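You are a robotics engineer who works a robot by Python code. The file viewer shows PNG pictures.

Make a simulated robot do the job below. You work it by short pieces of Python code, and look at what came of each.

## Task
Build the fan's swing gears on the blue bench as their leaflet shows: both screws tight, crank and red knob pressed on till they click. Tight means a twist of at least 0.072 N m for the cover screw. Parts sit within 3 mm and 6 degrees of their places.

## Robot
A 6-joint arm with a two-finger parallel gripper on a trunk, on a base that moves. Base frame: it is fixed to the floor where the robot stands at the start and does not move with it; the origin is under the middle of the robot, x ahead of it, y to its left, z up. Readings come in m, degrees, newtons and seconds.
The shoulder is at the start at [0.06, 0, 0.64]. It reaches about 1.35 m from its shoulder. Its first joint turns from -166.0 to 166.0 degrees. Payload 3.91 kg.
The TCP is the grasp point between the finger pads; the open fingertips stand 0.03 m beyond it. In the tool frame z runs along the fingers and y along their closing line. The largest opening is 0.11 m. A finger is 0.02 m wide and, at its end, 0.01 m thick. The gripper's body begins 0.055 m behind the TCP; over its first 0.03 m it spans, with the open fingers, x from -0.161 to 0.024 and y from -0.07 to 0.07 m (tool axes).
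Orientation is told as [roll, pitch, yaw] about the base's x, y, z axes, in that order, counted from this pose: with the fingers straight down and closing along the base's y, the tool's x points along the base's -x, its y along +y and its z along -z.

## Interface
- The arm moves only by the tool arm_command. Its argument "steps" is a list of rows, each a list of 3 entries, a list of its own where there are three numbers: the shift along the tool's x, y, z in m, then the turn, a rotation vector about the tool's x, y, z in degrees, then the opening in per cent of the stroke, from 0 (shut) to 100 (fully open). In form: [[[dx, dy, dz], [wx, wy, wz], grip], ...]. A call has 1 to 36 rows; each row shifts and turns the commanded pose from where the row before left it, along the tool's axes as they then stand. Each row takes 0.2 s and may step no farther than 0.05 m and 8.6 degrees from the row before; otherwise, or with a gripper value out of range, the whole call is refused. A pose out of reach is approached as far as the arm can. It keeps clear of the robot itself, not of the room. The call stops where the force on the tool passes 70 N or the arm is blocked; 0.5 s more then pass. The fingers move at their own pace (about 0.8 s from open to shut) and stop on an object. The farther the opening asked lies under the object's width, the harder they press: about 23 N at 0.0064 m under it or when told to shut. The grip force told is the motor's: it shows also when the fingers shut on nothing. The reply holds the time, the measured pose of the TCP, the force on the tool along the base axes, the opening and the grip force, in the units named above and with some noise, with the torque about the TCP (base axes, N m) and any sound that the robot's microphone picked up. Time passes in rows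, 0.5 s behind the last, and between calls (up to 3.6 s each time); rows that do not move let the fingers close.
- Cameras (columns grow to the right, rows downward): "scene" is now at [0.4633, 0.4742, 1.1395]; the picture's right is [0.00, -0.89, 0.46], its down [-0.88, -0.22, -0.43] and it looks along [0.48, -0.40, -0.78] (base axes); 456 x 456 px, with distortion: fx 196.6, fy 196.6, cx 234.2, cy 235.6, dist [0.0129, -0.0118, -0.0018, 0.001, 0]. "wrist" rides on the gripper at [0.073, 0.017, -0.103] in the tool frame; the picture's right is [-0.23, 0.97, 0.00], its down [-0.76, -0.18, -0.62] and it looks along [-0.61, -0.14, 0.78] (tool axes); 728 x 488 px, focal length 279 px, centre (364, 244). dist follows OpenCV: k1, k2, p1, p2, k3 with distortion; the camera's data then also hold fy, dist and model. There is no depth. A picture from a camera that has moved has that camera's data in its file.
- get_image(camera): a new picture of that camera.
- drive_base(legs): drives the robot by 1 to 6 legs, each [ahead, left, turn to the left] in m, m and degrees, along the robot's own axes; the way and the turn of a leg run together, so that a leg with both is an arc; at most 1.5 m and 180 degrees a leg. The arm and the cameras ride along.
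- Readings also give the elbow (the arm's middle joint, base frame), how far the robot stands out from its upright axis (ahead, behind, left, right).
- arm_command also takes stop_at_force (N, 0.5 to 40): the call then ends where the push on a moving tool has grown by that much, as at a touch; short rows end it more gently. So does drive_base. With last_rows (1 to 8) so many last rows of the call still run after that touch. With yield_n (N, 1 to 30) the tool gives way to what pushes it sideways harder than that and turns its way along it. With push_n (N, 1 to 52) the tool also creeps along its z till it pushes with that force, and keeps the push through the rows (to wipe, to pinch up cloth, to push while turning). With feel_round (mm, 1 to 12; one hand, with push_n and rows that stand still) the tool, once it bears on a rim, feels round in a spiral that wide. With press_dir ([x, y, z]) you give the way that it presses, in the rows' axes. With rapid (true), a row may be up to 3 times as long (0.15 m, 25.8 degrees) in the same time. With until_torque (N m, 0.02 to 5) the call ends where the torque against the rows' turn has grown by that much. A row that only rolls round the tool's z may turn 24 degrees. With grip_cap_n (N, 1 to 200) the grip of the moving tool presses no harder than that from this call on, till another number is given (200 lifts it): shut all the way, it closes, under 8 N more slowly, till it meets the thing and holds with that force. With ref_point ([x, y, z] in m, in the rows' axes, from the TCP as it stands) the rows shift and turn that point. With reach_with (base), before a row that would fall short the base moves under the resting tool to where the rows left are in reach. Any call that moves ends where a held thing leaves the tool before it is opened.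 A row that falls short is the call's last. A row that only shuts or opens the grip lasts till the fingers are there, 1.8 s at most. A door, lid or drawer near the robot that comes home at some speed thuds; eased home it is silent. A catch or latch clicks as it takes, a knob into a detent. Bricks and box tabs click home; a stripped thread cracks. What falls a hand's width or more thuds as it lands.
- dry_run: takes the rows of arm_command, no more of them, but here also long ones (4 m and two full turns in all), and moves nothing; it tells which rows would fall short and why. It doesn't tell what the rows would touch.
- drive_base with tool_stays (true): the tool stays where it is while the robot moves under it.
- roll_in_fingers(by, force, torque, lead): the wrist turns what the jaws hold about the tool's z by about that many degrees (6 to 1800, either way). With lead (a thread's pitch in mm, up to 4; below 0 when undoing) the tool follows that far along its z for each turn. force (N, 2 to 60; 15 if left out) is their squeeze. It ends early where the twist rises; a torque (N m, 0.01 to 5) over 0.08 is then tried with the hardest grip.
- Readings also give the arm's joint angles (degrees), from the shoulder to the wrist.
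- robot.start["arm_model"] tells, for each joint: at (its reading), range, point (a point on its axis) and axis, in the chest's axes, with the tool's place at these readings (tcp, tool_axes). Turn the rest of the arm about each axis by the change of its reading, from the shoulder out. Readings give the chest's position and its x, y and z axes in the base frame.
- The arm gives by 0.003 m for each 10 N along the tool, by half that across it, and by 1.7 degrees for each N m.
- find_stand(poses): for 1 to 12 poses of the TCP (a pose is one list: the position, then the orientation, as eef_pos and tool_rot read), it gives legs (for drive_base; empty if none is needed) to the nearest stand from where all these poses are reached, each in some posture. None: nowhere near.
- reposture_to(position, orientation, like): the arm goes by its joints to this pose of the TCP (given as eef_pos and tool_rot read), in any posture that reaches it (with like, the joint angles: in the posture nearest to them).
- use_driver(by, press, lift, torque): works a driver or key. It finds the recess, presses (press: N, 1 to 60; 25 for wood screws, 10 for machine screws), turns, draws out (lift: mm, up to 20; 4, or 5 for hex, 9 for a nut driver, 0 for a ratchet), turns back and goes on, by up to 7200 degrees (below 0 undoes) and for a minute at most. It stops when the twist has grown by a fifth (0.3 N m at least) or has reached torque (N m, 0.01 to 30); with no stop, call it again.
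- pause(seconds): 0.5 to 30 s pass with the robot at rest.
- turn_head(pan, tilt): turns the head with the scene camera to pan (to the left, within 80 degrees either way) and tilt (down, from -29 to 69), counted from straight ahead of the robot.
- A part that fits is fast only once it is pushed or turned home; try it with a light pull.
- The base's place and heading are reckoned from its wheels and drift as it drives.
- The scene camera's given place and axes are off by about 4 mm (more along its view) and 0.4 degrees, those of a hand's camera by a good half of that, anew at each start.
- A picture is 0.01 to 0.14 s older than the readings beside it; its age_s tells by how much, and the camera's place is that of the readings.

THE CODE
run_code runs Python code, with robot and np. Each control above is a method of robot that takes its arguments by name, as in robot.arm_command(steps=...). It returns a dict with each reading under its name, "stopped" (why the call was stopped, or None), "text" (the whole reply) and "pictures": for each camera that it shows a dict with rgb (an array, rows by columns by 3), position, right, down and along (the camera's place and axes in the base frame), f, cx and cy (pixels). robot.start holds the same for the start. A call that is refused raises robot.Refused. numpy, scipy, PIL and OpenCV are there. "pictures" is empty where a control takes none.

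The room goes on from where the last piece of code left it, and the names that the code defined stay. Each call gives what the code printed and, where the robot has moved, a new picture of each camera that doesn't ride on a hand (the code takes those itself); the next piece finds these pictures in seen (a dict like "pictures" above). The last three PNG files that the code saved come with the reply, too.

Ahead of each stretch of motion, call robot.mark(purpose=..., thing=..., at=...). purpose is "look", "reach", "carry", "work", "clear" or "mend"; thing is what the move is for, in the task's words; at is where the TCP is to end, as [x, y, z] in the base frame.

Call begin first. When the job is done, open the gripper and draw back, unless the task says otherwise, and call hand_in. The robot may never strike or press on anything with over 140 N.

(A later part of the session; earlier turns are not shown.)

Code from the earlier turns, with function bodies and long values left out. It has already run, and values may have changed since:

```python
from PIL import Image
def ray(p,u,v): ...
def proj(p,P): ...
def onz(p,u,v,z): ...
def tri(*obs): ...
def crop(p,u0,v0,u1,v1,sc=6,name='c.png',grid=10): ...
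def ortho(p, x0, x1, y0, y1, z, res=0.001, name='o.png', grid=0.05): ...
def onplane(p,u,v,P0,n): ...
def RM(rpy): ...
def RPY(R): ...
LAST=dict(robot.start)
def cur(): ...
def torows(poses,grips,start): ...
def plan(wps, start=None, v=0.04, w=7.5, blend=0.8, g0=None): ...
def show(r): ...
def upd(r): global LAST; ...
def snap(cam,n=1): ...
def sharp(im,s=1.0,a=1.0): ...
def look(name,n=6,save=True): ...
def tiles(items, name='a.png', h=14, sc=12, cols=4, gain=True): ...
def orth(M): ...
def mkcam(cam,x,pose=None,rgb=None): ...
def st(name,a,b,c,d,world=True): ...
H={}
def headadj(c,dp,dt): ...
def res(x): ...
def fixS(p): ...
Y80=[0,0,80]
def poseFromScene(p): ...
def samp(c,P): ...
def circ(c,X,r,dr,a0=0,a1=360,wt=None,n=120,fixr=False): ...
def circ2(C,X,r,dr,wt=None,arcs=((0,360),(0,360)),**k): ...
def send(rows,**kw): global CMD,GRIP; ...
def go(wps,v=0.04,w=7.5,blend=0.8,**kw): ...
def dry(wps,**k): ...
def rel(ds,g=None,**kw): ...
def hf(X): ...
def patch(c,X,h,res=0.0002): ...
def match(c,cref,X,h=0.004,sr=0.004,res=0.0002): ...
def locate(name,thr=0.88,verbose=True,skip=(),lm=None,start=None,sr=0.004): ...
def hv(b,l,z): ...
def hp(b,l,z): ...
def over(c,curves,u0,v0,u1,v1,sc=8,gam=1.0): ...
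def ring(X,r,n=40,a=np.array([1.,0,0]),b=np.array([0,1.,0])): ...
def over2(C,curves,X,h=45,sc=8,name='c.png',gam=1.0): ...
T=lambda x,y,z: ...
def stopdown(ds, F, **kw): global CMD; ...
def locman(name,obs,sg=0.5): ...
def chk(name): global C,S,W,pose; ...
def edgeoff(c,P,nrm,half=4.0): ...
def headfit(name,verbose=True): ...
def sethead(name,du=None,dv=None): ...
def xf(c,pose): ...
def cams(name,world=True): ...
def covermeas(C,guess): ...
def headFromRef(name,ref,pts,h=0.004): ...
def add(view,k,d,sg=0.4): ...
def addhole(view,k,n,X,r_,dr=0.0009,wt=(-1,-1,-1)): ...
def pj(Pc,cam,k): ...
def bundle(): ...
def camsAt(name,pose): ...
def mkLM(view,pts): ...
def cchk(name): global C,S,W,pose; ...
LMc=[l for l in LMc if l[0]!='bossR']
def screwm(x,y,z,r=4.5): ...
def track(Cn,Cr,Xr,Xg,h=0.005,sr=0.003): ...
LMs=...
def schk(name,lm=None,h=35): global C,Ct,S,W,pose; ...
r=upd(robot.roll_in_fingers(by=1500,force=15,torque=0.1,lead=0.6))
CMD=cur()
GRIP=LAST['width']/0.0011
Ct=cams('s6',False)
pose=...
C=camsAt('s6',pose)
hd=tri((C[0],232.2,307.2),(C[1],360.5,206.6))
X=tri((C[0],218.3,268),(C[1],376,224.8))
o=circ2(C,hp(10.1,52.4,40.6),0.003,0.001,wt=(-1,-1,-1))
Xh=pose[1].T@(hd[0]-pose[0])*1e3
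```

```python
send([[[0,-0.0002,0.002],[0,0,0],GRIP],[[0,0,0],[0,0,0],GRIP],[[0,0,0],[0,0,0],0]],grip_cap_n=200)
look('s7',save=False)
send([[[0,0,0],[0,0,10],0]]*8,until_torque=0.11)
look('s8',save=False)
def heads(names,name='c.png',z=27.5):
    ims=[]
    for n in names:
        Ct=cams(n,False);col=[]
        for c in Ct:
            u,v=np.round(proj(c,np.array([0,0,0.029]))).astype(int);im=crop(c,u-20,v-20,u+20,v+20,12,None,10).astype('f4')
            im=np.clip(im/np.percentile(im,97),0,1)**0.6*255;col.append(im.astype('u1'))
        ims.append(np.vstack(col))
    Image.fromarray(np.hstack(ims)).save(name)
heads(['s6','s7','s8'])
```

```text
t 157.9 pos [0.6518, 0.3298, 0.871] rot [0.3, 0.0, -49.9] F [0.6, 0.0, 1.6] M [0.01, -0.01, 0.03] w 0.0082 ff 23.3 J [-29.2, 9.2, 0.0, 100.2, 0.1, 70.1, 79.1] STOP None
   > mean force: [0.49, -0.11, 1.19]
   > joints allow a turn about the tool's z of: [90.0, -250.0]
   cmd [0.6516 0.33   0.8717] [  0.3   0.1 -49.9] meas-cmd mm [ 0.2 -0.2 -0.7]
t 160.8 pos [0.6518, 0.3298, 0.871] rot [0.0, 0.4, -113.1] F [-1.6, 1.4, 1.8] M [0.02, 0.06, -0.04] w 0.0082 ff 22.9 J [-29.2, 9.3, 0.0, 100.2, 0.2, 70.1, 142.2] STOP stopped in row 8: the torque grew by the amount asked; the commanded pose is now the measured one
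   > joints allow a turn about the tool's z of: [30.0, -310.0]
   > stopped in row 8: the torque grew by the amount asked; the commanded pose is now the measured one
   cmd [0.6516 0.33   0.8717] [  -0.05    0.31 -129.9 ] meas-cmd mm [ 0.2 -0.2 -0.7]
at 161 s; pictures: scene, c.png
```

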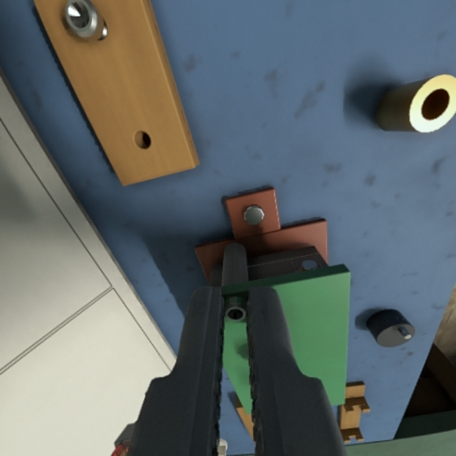

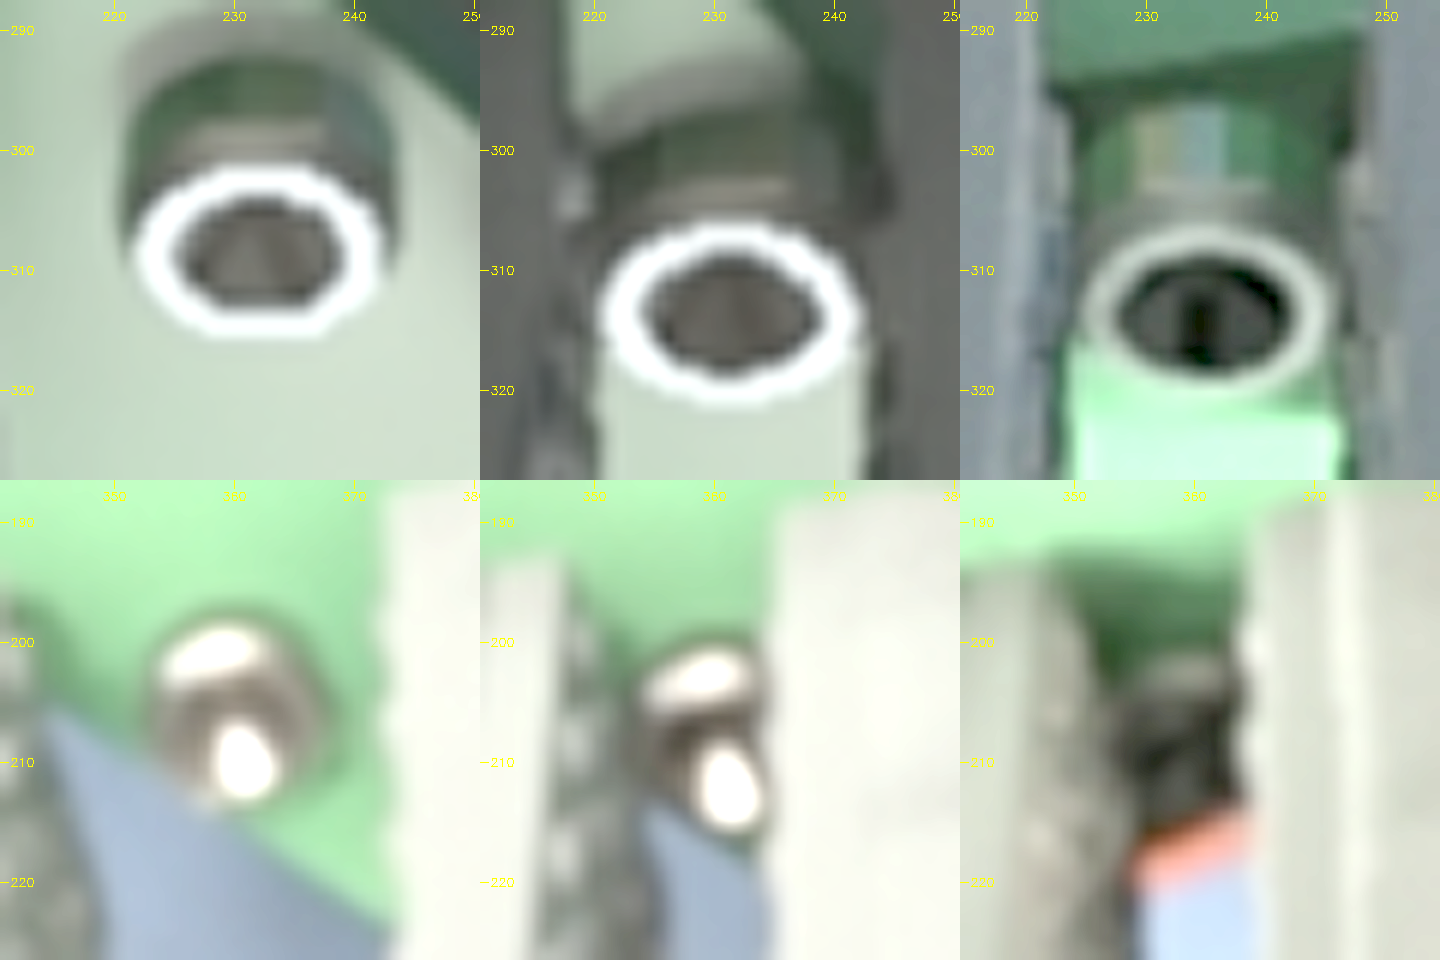

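```python
send([[[0,0,-0.0002],[0,0,3],0],[[0,0,0],[0,0,3],0],[[0,0,0],[0,0,2],0]])
look('s9',save=False,n=10)
heads(['s7','s8','s9'])
```

```text
t 161.7 pos [0.6517, 0.3296, 0.8711] rot [-0.1, 0.5, -120.8] F [-1.3, -0.1, -0.4] M [0.03, 0.09, 0.03] w 0.0083 ff 22.5 J [-29.1, 9.2, 0.0, 100.3, 0.4, 70.0, 149.9] STOP None
   > joints allow a turn about the tool's z of: [20.0, -320.0]
   cmd [0.6518 0.3298 0.8712] [  -0.06    0.4  -121.1 ] meas-cmd mm [-0.1 -0.2 -0.1]
at 162 s; pictures: scene, c.png
```

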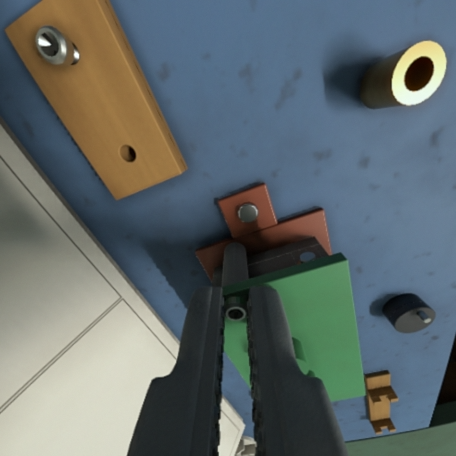

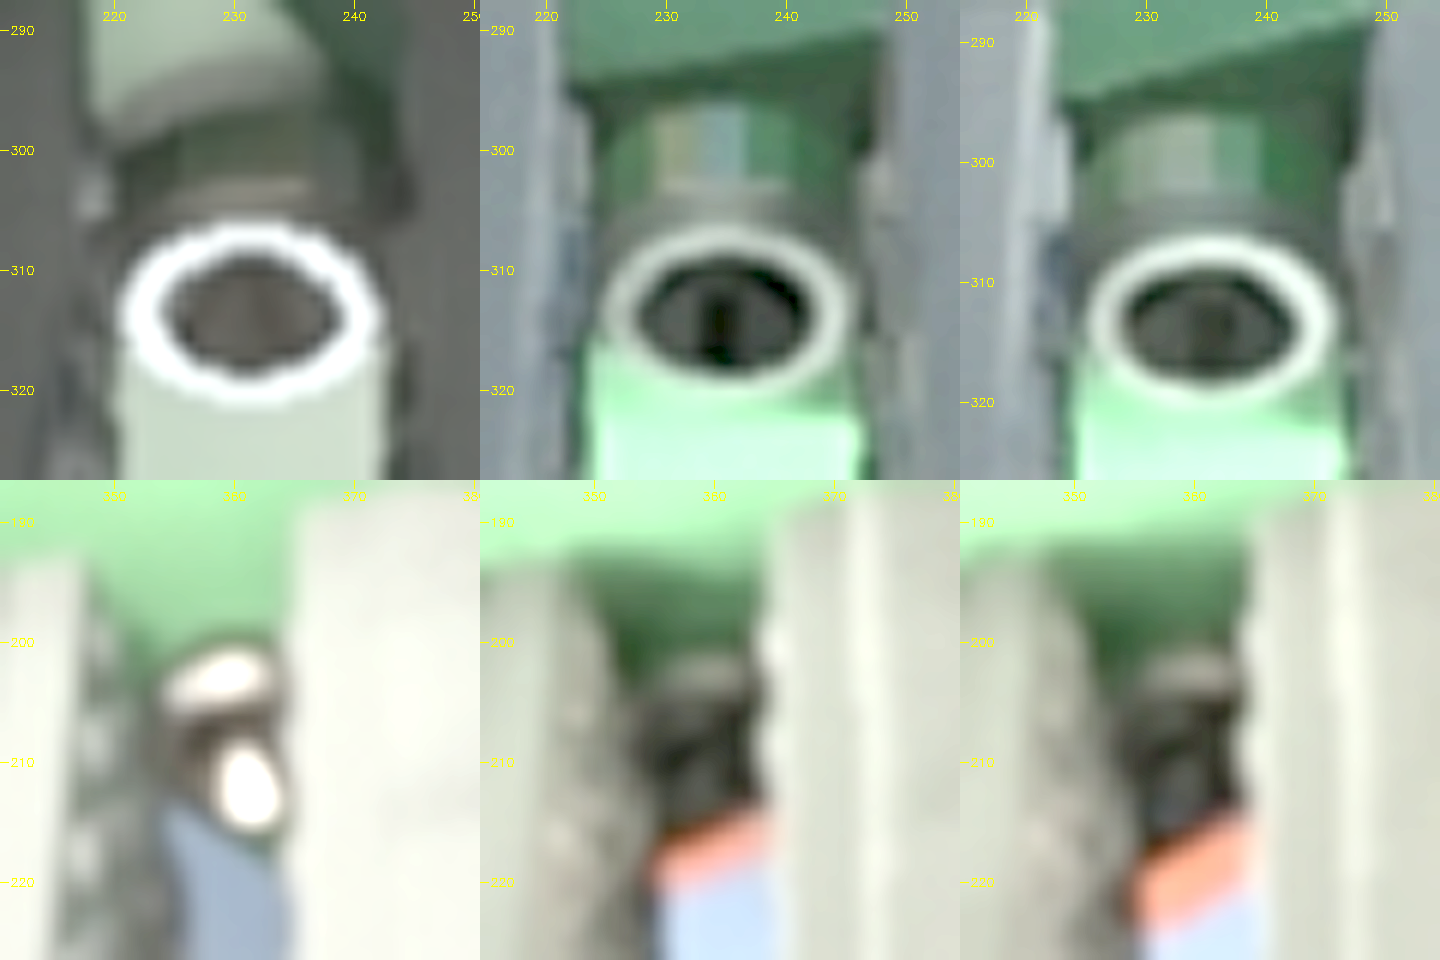

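```python
send([[[0,0,0],[0,0,2.5],0]]*7,until_torque=0.10)
look('s10',save=False,n=10)
heads(['s8','s9','s10'])
```

```text
t 163.5 pos [0.6516, 0.3297, 0.8711] rot [0.1, 0.3, -138.2] F [-0.3, -0.8, -1.0] M [-0.03, 0.01, 0.03] w 0.0083 ff 23.4 J [-29.3, 9.2, 0.0, 100.2, 0.0, 70.1, 167.5] STOP None
   > joints allow a turn about the tool's z of: [0.0, -340.0]
   cmd [0.6518 0.3298 0.8712] [  -0.17    0.36 -138.6 ] meas-cmd mm [-0.2 -0.1 -0.1]
at 163 s; pictures: scene, c.png
```

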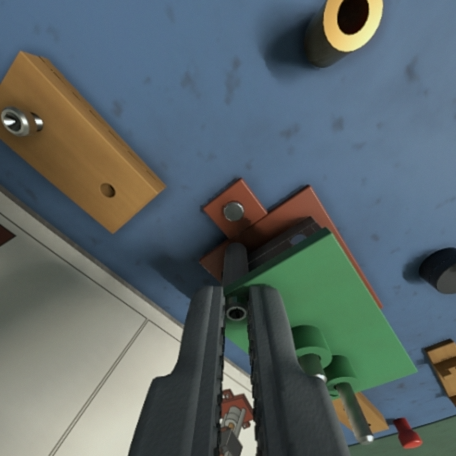

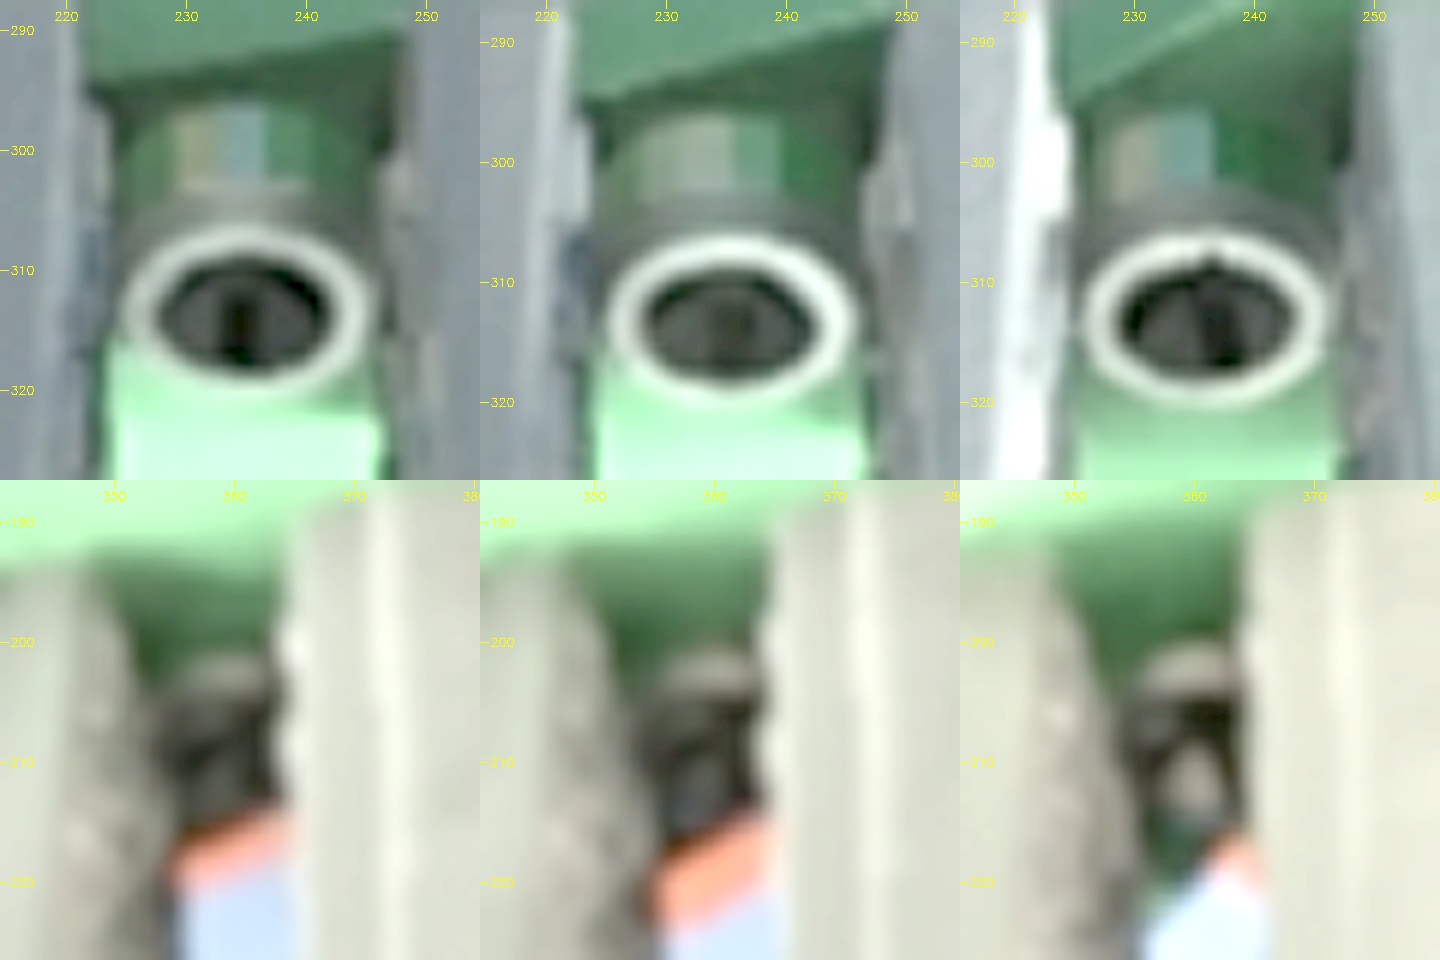

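```python
def rollto(yaw_delta,g,dz0=0,dz1=0,step=23.):
    n=int(np.ceil(abs(yaw_delta)/step));rows=[]
    if dz0: rows.append([[0,0,dz0],[0,0,0],g])
    rows+=[[[0,0,0],[0,0,yaw_delta/n],g]]*n
    if dz1: rows.append([[0,0,dz1],[0,0,0],g])
    return rows
p0=CMD[0].copy()
rows=[[[0,0,0],[0,0,0],15]]+torows([(p0+[0,0,0.001],RM([0,0,-138.6]))],[15],CMD)+rollto(-218.6,15,0,0.0008)
send(rows)
S,W=look('s11',n=10);pose=locate('s11',lm=LMs,thr=0.8);Ct=cams('s11',False)
over2(Ct,screwm(0,0,27.5),np.array([0,0,0.03]),h=20,sc=18,name='c.png',gam=0.6)
```

```text
t 166.7 pos [0.6507, 0.3308, 0.8731] rot [-0.5, 0.1, 80.3] F [0.3, -0.1, 0.3] M [-0.03, 0.0, -0.01] w 0.0172 ff 0.1 J [-29.3, 9.2, 0.0, 100.2, -0.4, 70.2, -50.9] STOP None
   > joints allow a turn about the tool's z of: [220.0, -120.0]
   cmd [0.6518 0.3298 0.8714] [ 0.  0. 80.] meas-cmd mm [-1.1  1.   1.7]
s11 n [3, 10] med px 0.12 bad [] corr [-0.1  -1.18 -0.55  0.13  0.28 -0.1 ]
  tcp in housing frame [ 10.01 -33.15  72.55] rpy [-0.2   0.01 80.2 ]
at 167 s; pictures: scene, a.png, b.png, c.png
```

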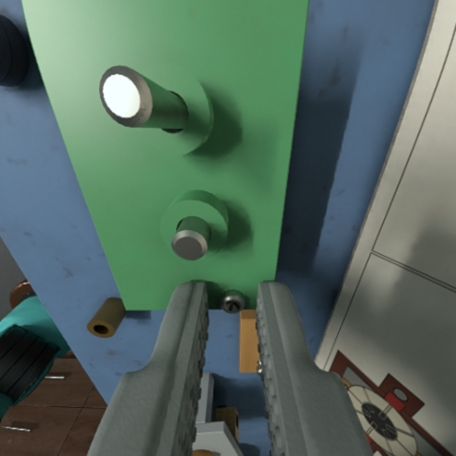

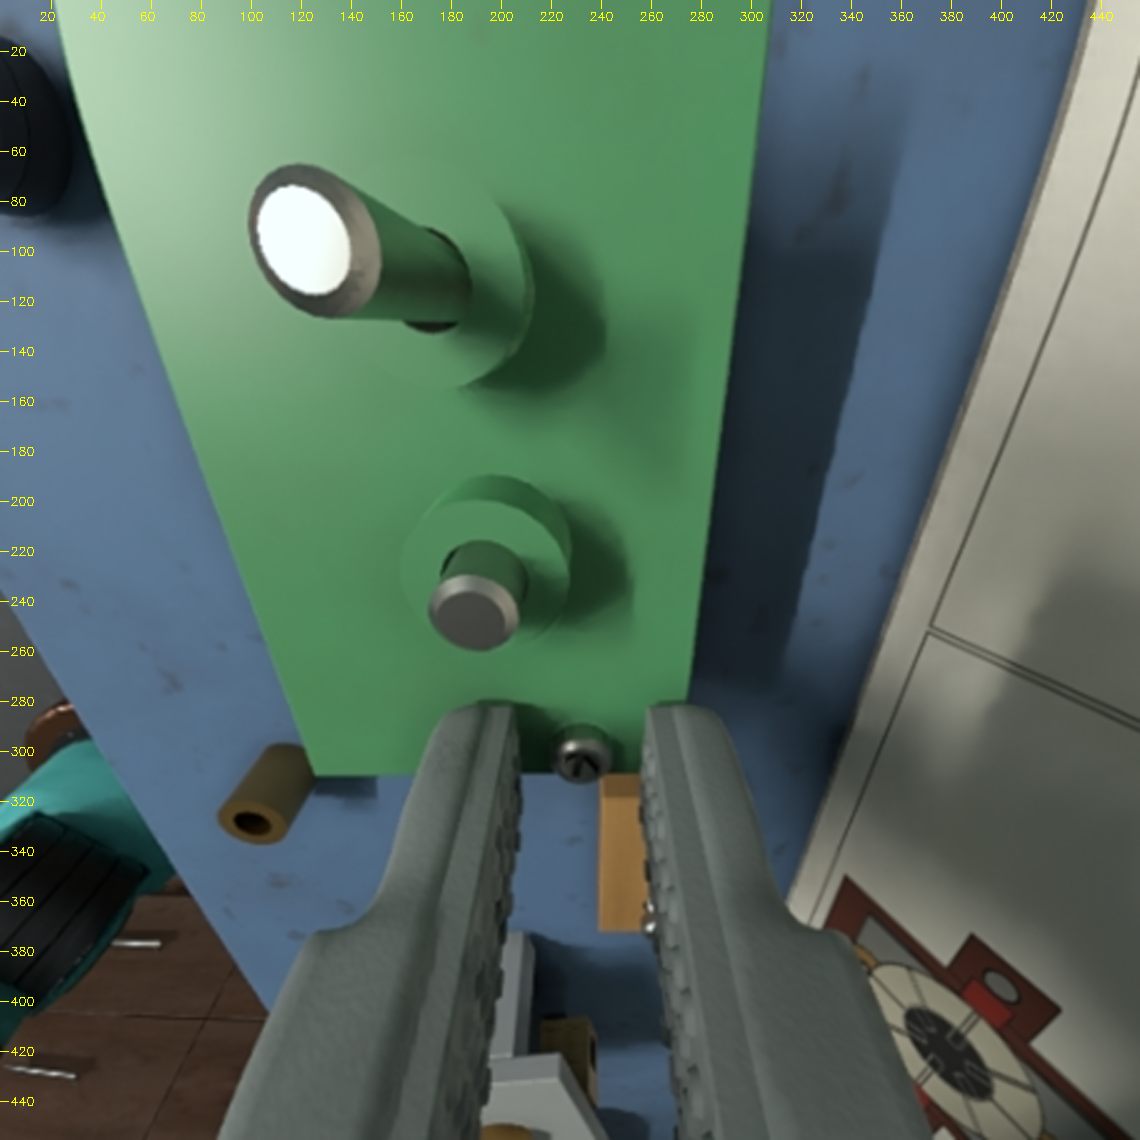

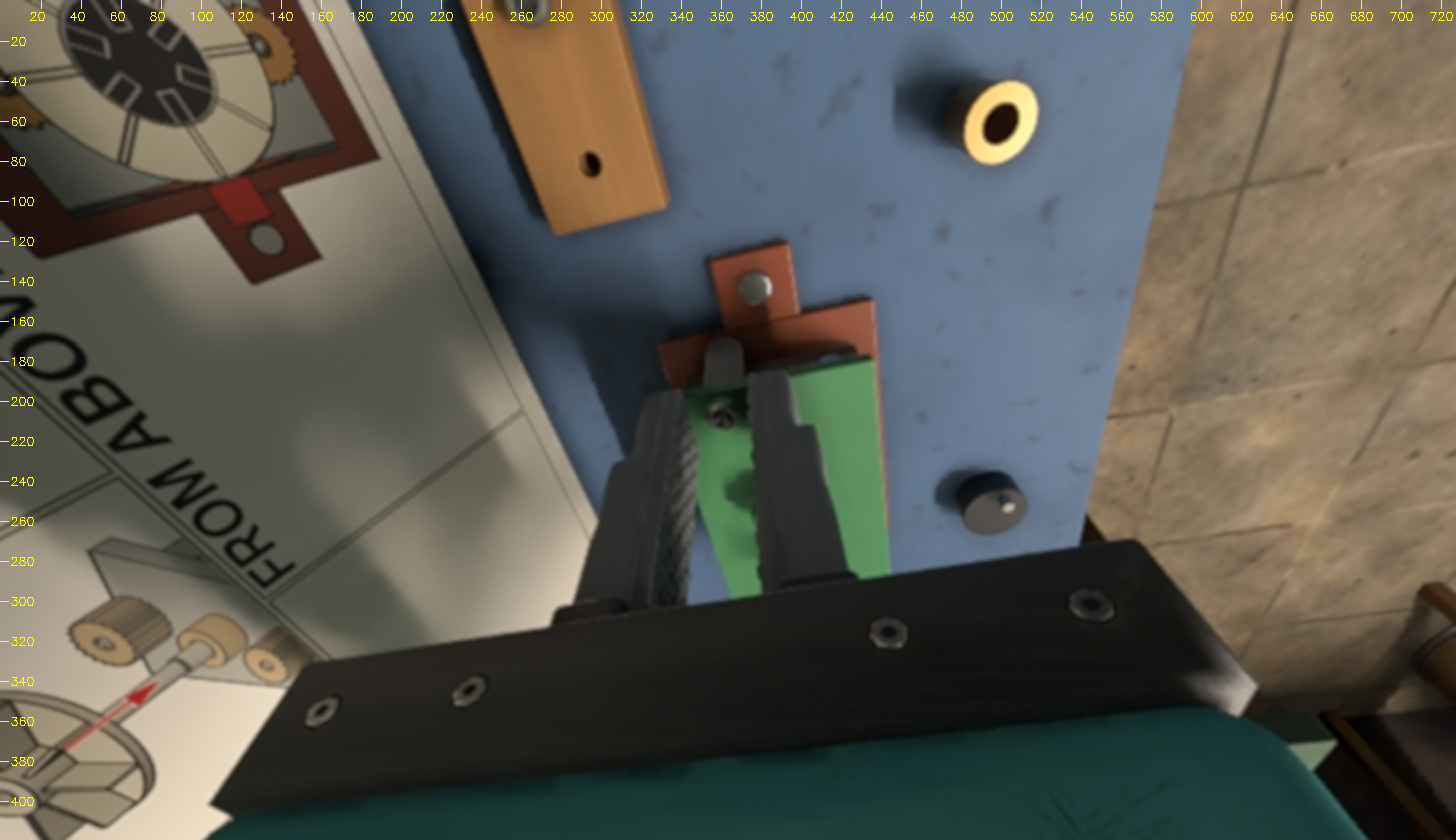

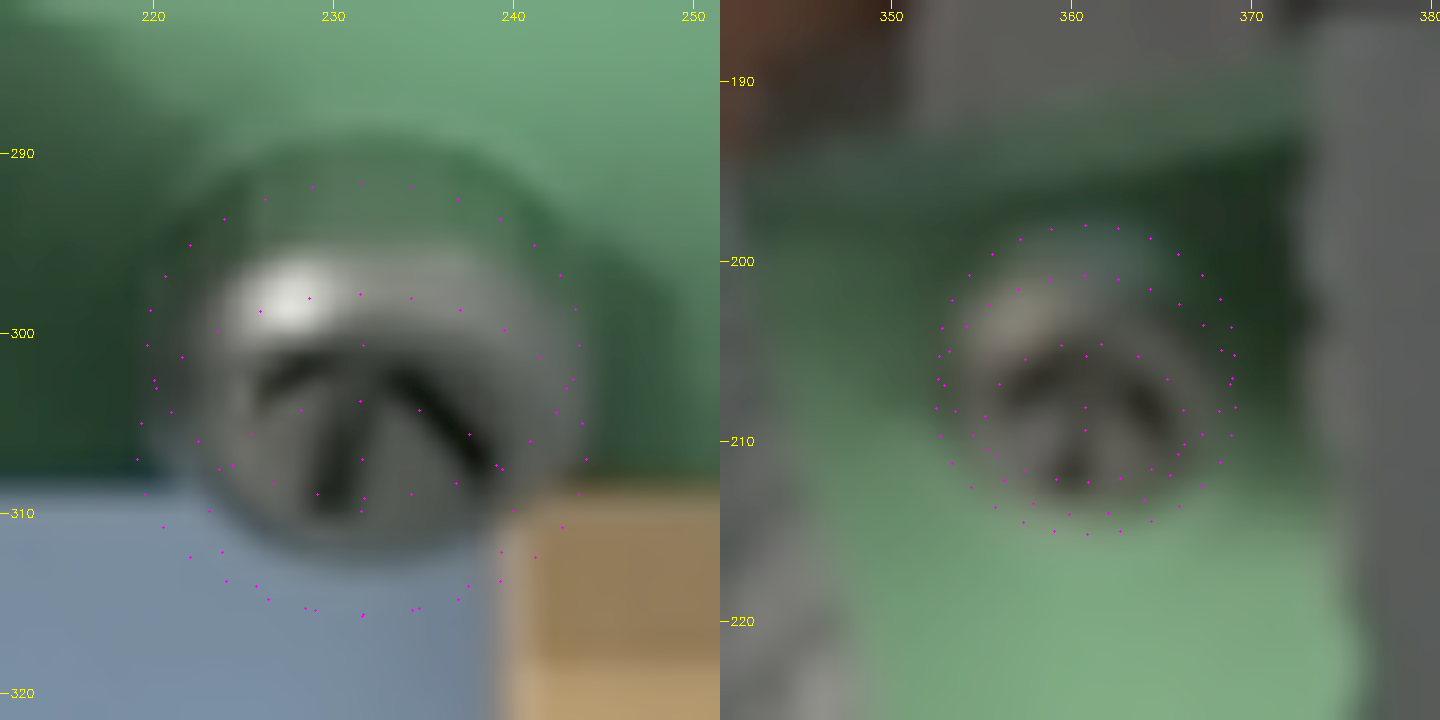

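```python
send([[[-0.0003,0,0.0007],[0,0,0],15],[[0,0,0],[0,0,0],15],[[0,0,0],[0,0,0],0]])
look('s12',save=False,n=10);locate('s12',lm=LMs,thr=0.8)
send([[[0,0,0],[0,0,6],0]]*15,until_torque=0.09)
look('s13',save=False,n=10)
heads(['s11','s12','s13'])
```

```text
t 167.5 pos [0.6507, 0.3293, 0.8703] rot [-0.5, 0.2, 80.2] F [1.6, 0.5, 1.2] M [0.02, -0.06, -0.04] w 0.0077 ff 23.3 J [-29.3, 9.2, 0.0, 100.2, -0.4, 70.2, -50.7] STOP None
   > mean force: [1.26, 0.05, 1.24]
   > joints allow a turn about the tool's z of: [220.0, -120.0]
   cmd [0.6519 0.3301 0.8707] [ 0.  0. 80.] meas-cmd mm [-1.2 -0.8 -0.4]
s12 n [3, 10] med px 0.12 bad [] corr [-0.04  0.04  1.27  0.2   0.33 -0.05]
  tcp in housing frame [ 10.12 -33.42  71.57] rpy [-0.14  0.06 80.15]
t 170.7 pos [0.6501, 0.3302, 0.8708] rot [-0.2, 0.1, 43.8] F [-1.7, -0.5, 7.0] M [0.06, 0.04, -0.04] w 0.0079 ff 23.3 J [-29.3, 9.3, 0.0, 100.1, -0.3, 70.5, -14.5] STOP stopped in row 8: the torque grew by the amount asked; the commanded pose is now the measured one
   > joints allow a turn about the tool's z of: [180.0, -150.0]
   > stopped in row 8: the torque grew by the amount asked; the commanded pose is now the measured one
   cmd [0.6519 0.3301 0.8707] [  0.   0. -10.] meas-cmd mm [-1.8  0.1  0.1]
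at 171 s; pictures: scene, c.png
```

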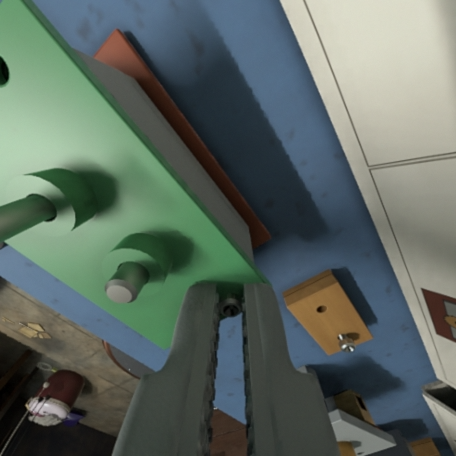

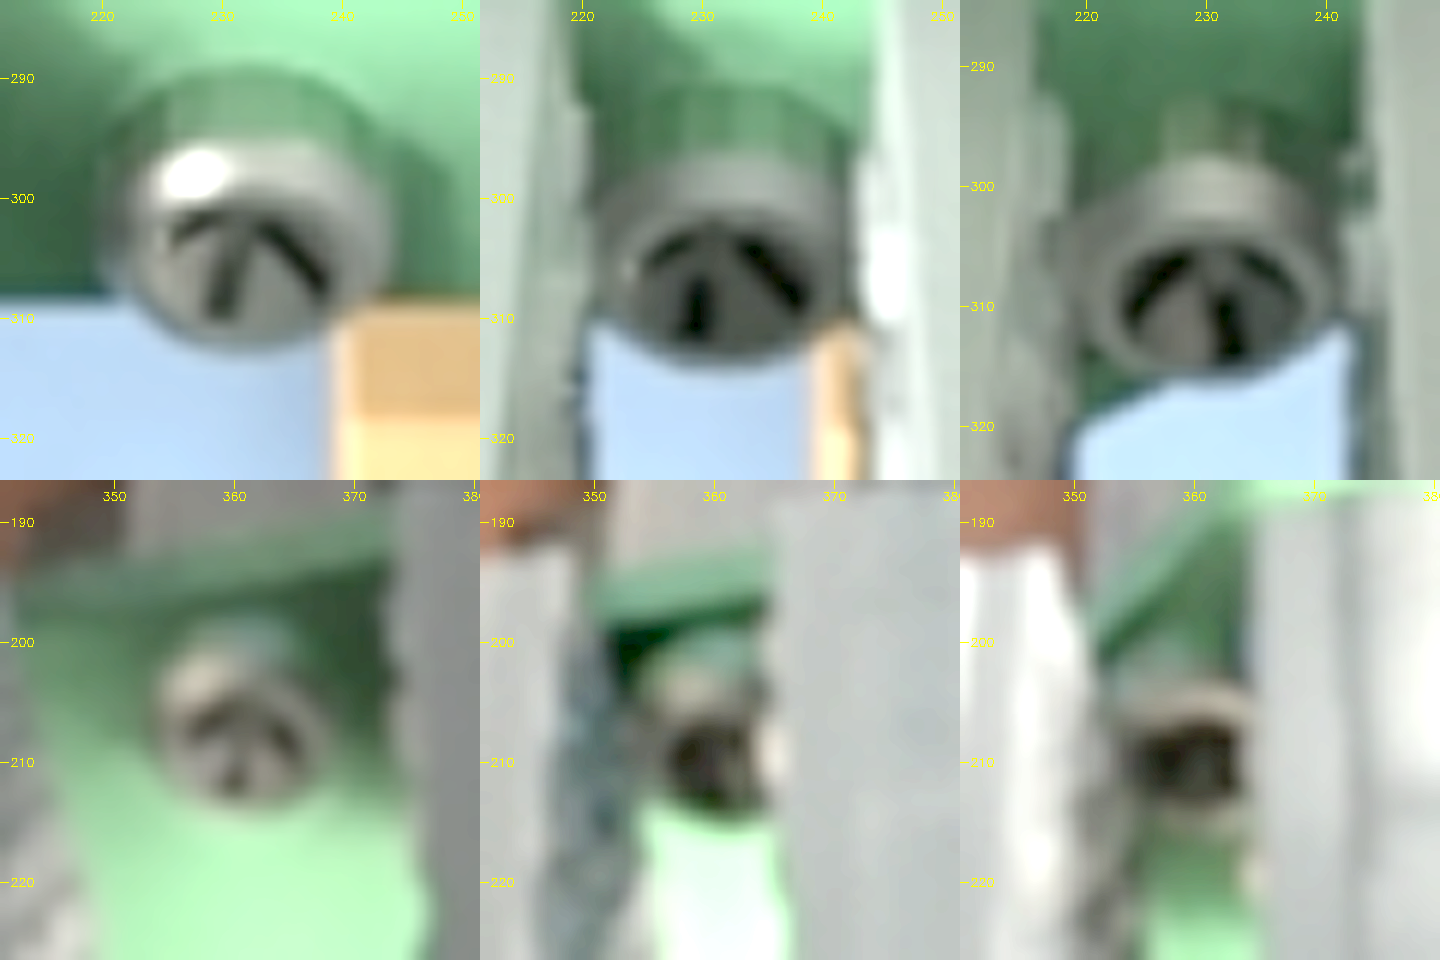

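```python
send([[[0,0,0],[0,0,0],12],[[0,0,-0.001],[0,0,4],12],[[0,0,0],[0,0,0],12]])
S,W=look('s14',save=False,n=10)
send([[[0,0,0],[0,0,0],0],[[0,0,0],[0,0,0],0]])
look('s15',save=False,n=10)
heads(['s13','s14','s15'])
Ct=cams('s14',False)
over2(Ct,screwm(0,0,28.5),np.array([0,0,0.03]),h=20,sc=18,name='a.png',gam=0.6)
```

```text
t 171.8 pos [0.6512, 0.3313, 0.8728] rot [-0.3, -0.1, 40.1] F [-0.1, 0.2, -0.2] M [-0.01, -0.01, -0.01] w 0.0129 ff 0.0 J [-29.3, 9.2, 0.0, 100.2, -0.2, 70.3, -10.7] STOP None
   > joints allow a turn about the tool's z of: [180.0, -160.0]
   cmd [0.6501 0.3302 0.8718] [-0.21  0.09 39.8 ] meas-cmd mm [1.1 1.1 1. ]
t 172.5 pos [0.6514, 0.3314, 0.8727] rot [-0.3, 0.0, 40.0] F [0.5, -0.1, 1.3] M [-0.01, 0.03, 0.0] w 0.0073 ff 23.3 J [-29.3, 9.2, 0.0, 100.1, -0.3, 70.3, -10.6] STOP None
   > mean force: [0.29, -0.51, 0.98]
   > joints allow a turn about the tool's z of: [180.0, -160.0]
   cmd [0.6501 0.3302 0.8718] [-0.21  0.09 39.8 ] meas-cmd mm [1.3 1.2 0.9]
at 173 s; pictures: scene, c.png, a.png
```

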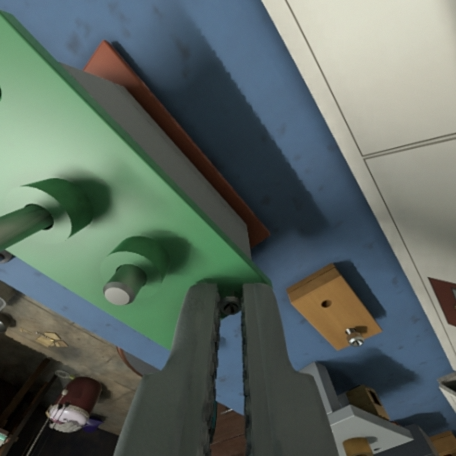

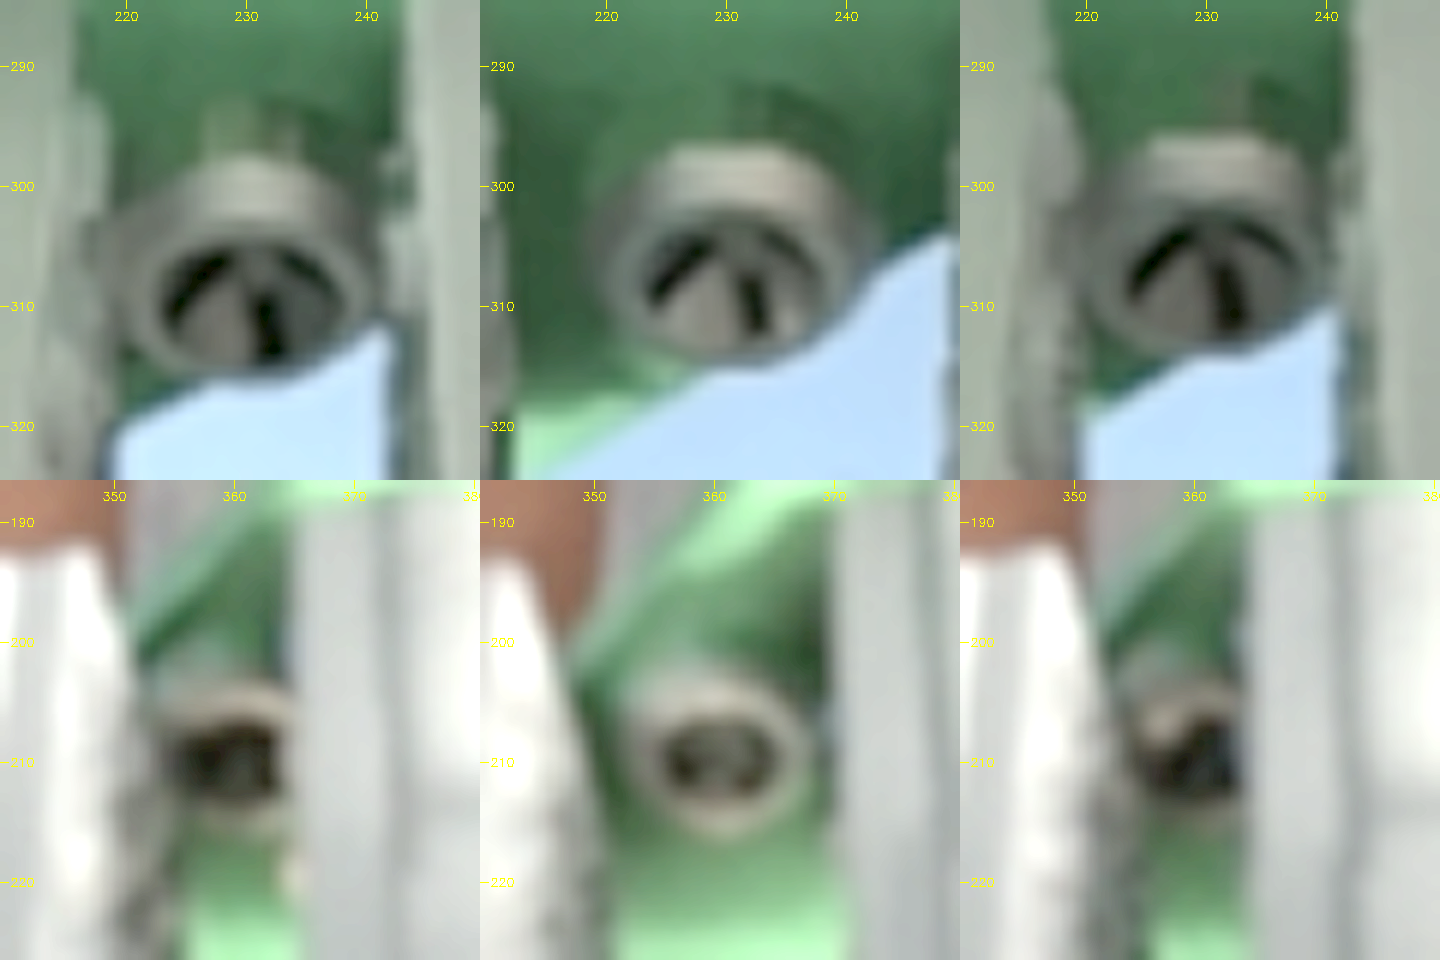

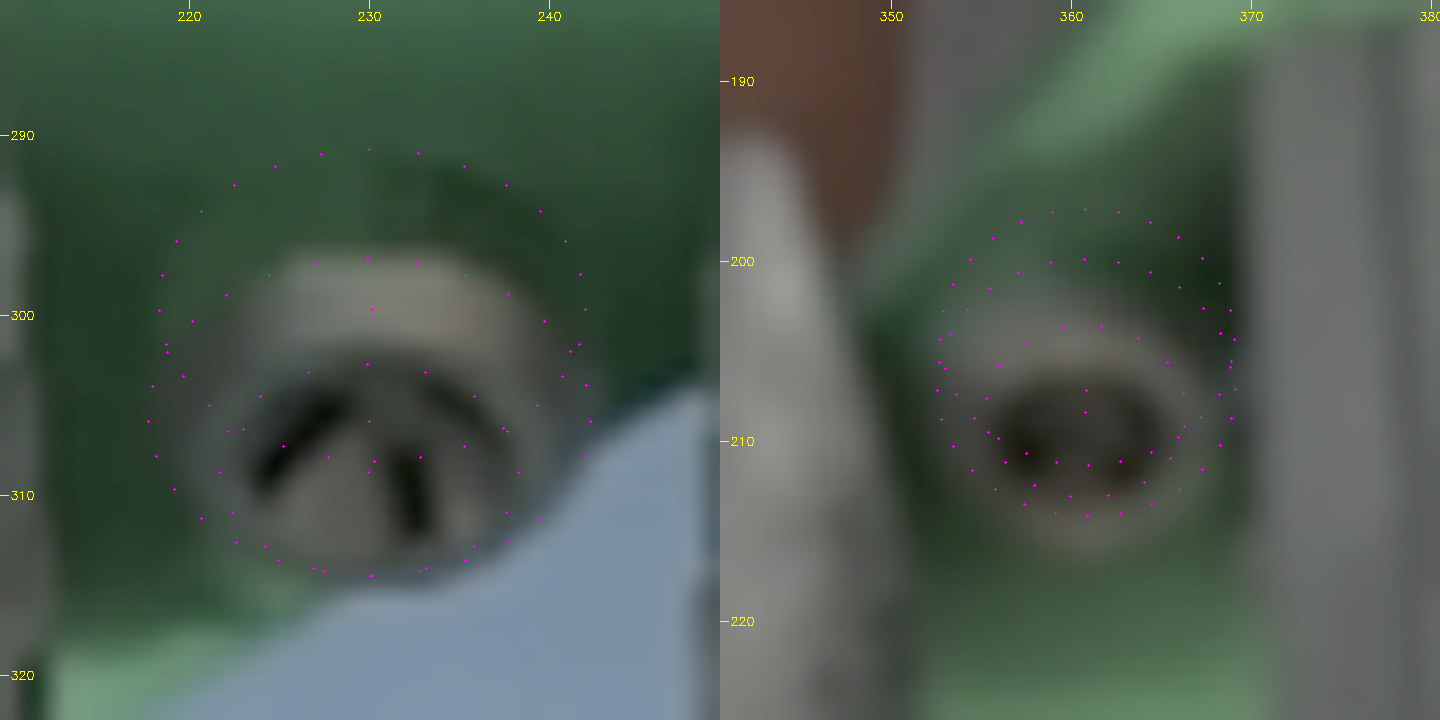

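```python
send([[[0,0,0],[0,0,6],0]]*8,until_torque=0.09)
look('s16',save=False,n=10)
heads(['s14','s15','s16'])
```

```text
t 175.4 pos [0.6517, 0.3317, 0.873] rot [0.1, 0.0, -7.8] F [-0.3, 2.0, 0.7] M [0.06, 0.0, 0.02] w 0.0073 ff 23.1 J [-29.2, 9.2, 0.0, 100.1, 0.0, 70.4, 37.0] STOP None
   > joints allow a turn about the tool's z of: [130.0, -210.0]
   cmd [0.6501 0.3302 0.8718] [-0.2 -0.1 -8.2] meas-cmd mm [1.6 1.5 1.2]
at 175 s; pictures: scene, c.png
```

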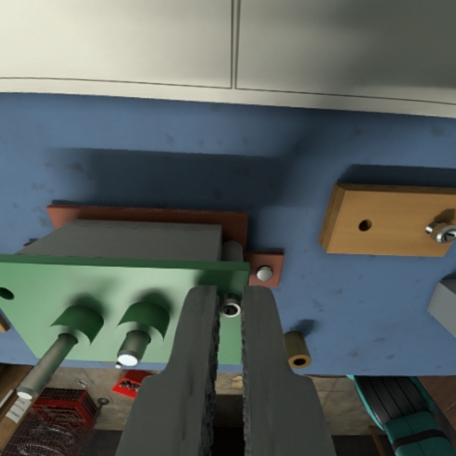

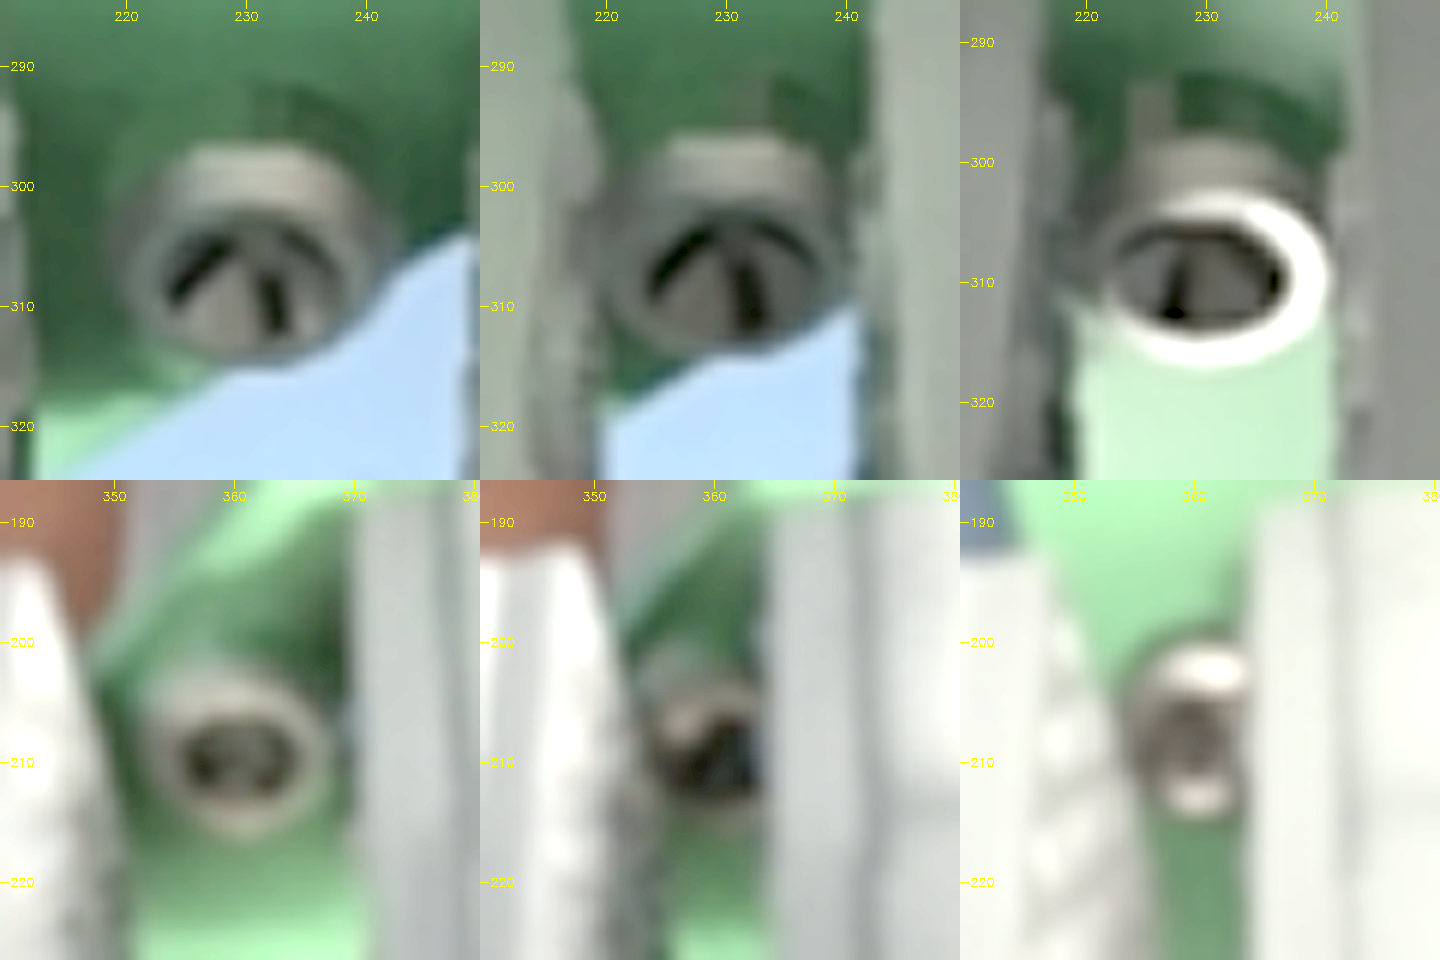

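```python
robot.mark(purpose='reach',thing='second cover screw',at=[0.6532,0.2332,0.846])
p=CMD[0]
send([[[0,0,0],[0,0,0],20]]+plan([([p[0],p[1],0.892],None,20),([0.6532,0.2332,0.888],Y80,20),([0.6532,0.2332,0.853],Y80,20)],CMD,0.02,8.3,0.7)[0])
S,W=look('t1');Ct=cams('t1',False)
X,e=track(Ct,cams('s1',False),np.array([0.47,2.2,43.43])*1e-3,np.array([0,0,0.034]),sr=0.004);print(X*1e3,e)
over2(Ct,screwm(*(X*1e3)),X,h=25,sc=14,name='c.png',gam=0.7)
```

```text
t 179.4 pos [0.654, 0.2348, 0.8532] rot [0.0, 0.2, 80.2] F [0.4, -0.9, -0.4] M [-0.04, 0.01, 0.02] w 0.0226 ff 0.0 J [-21.6, 6.4, 0.0, 105.7, -0.1, 67.9, -58.6] STOP None
   > joints allow a turn about the tool's z of: [230.0, -110.0]
   cmd [0.6532 0.2332 0.853 ] [ 0.  0. 80.] meas-cmd mm [0.8 1.6 0.2]
score 0.64 score 0.71 [-0.5627 -0.5433 34.6337] [0.15, 0.15]
at 179 s; pictures: scene, a.png, b.png, c.png
```

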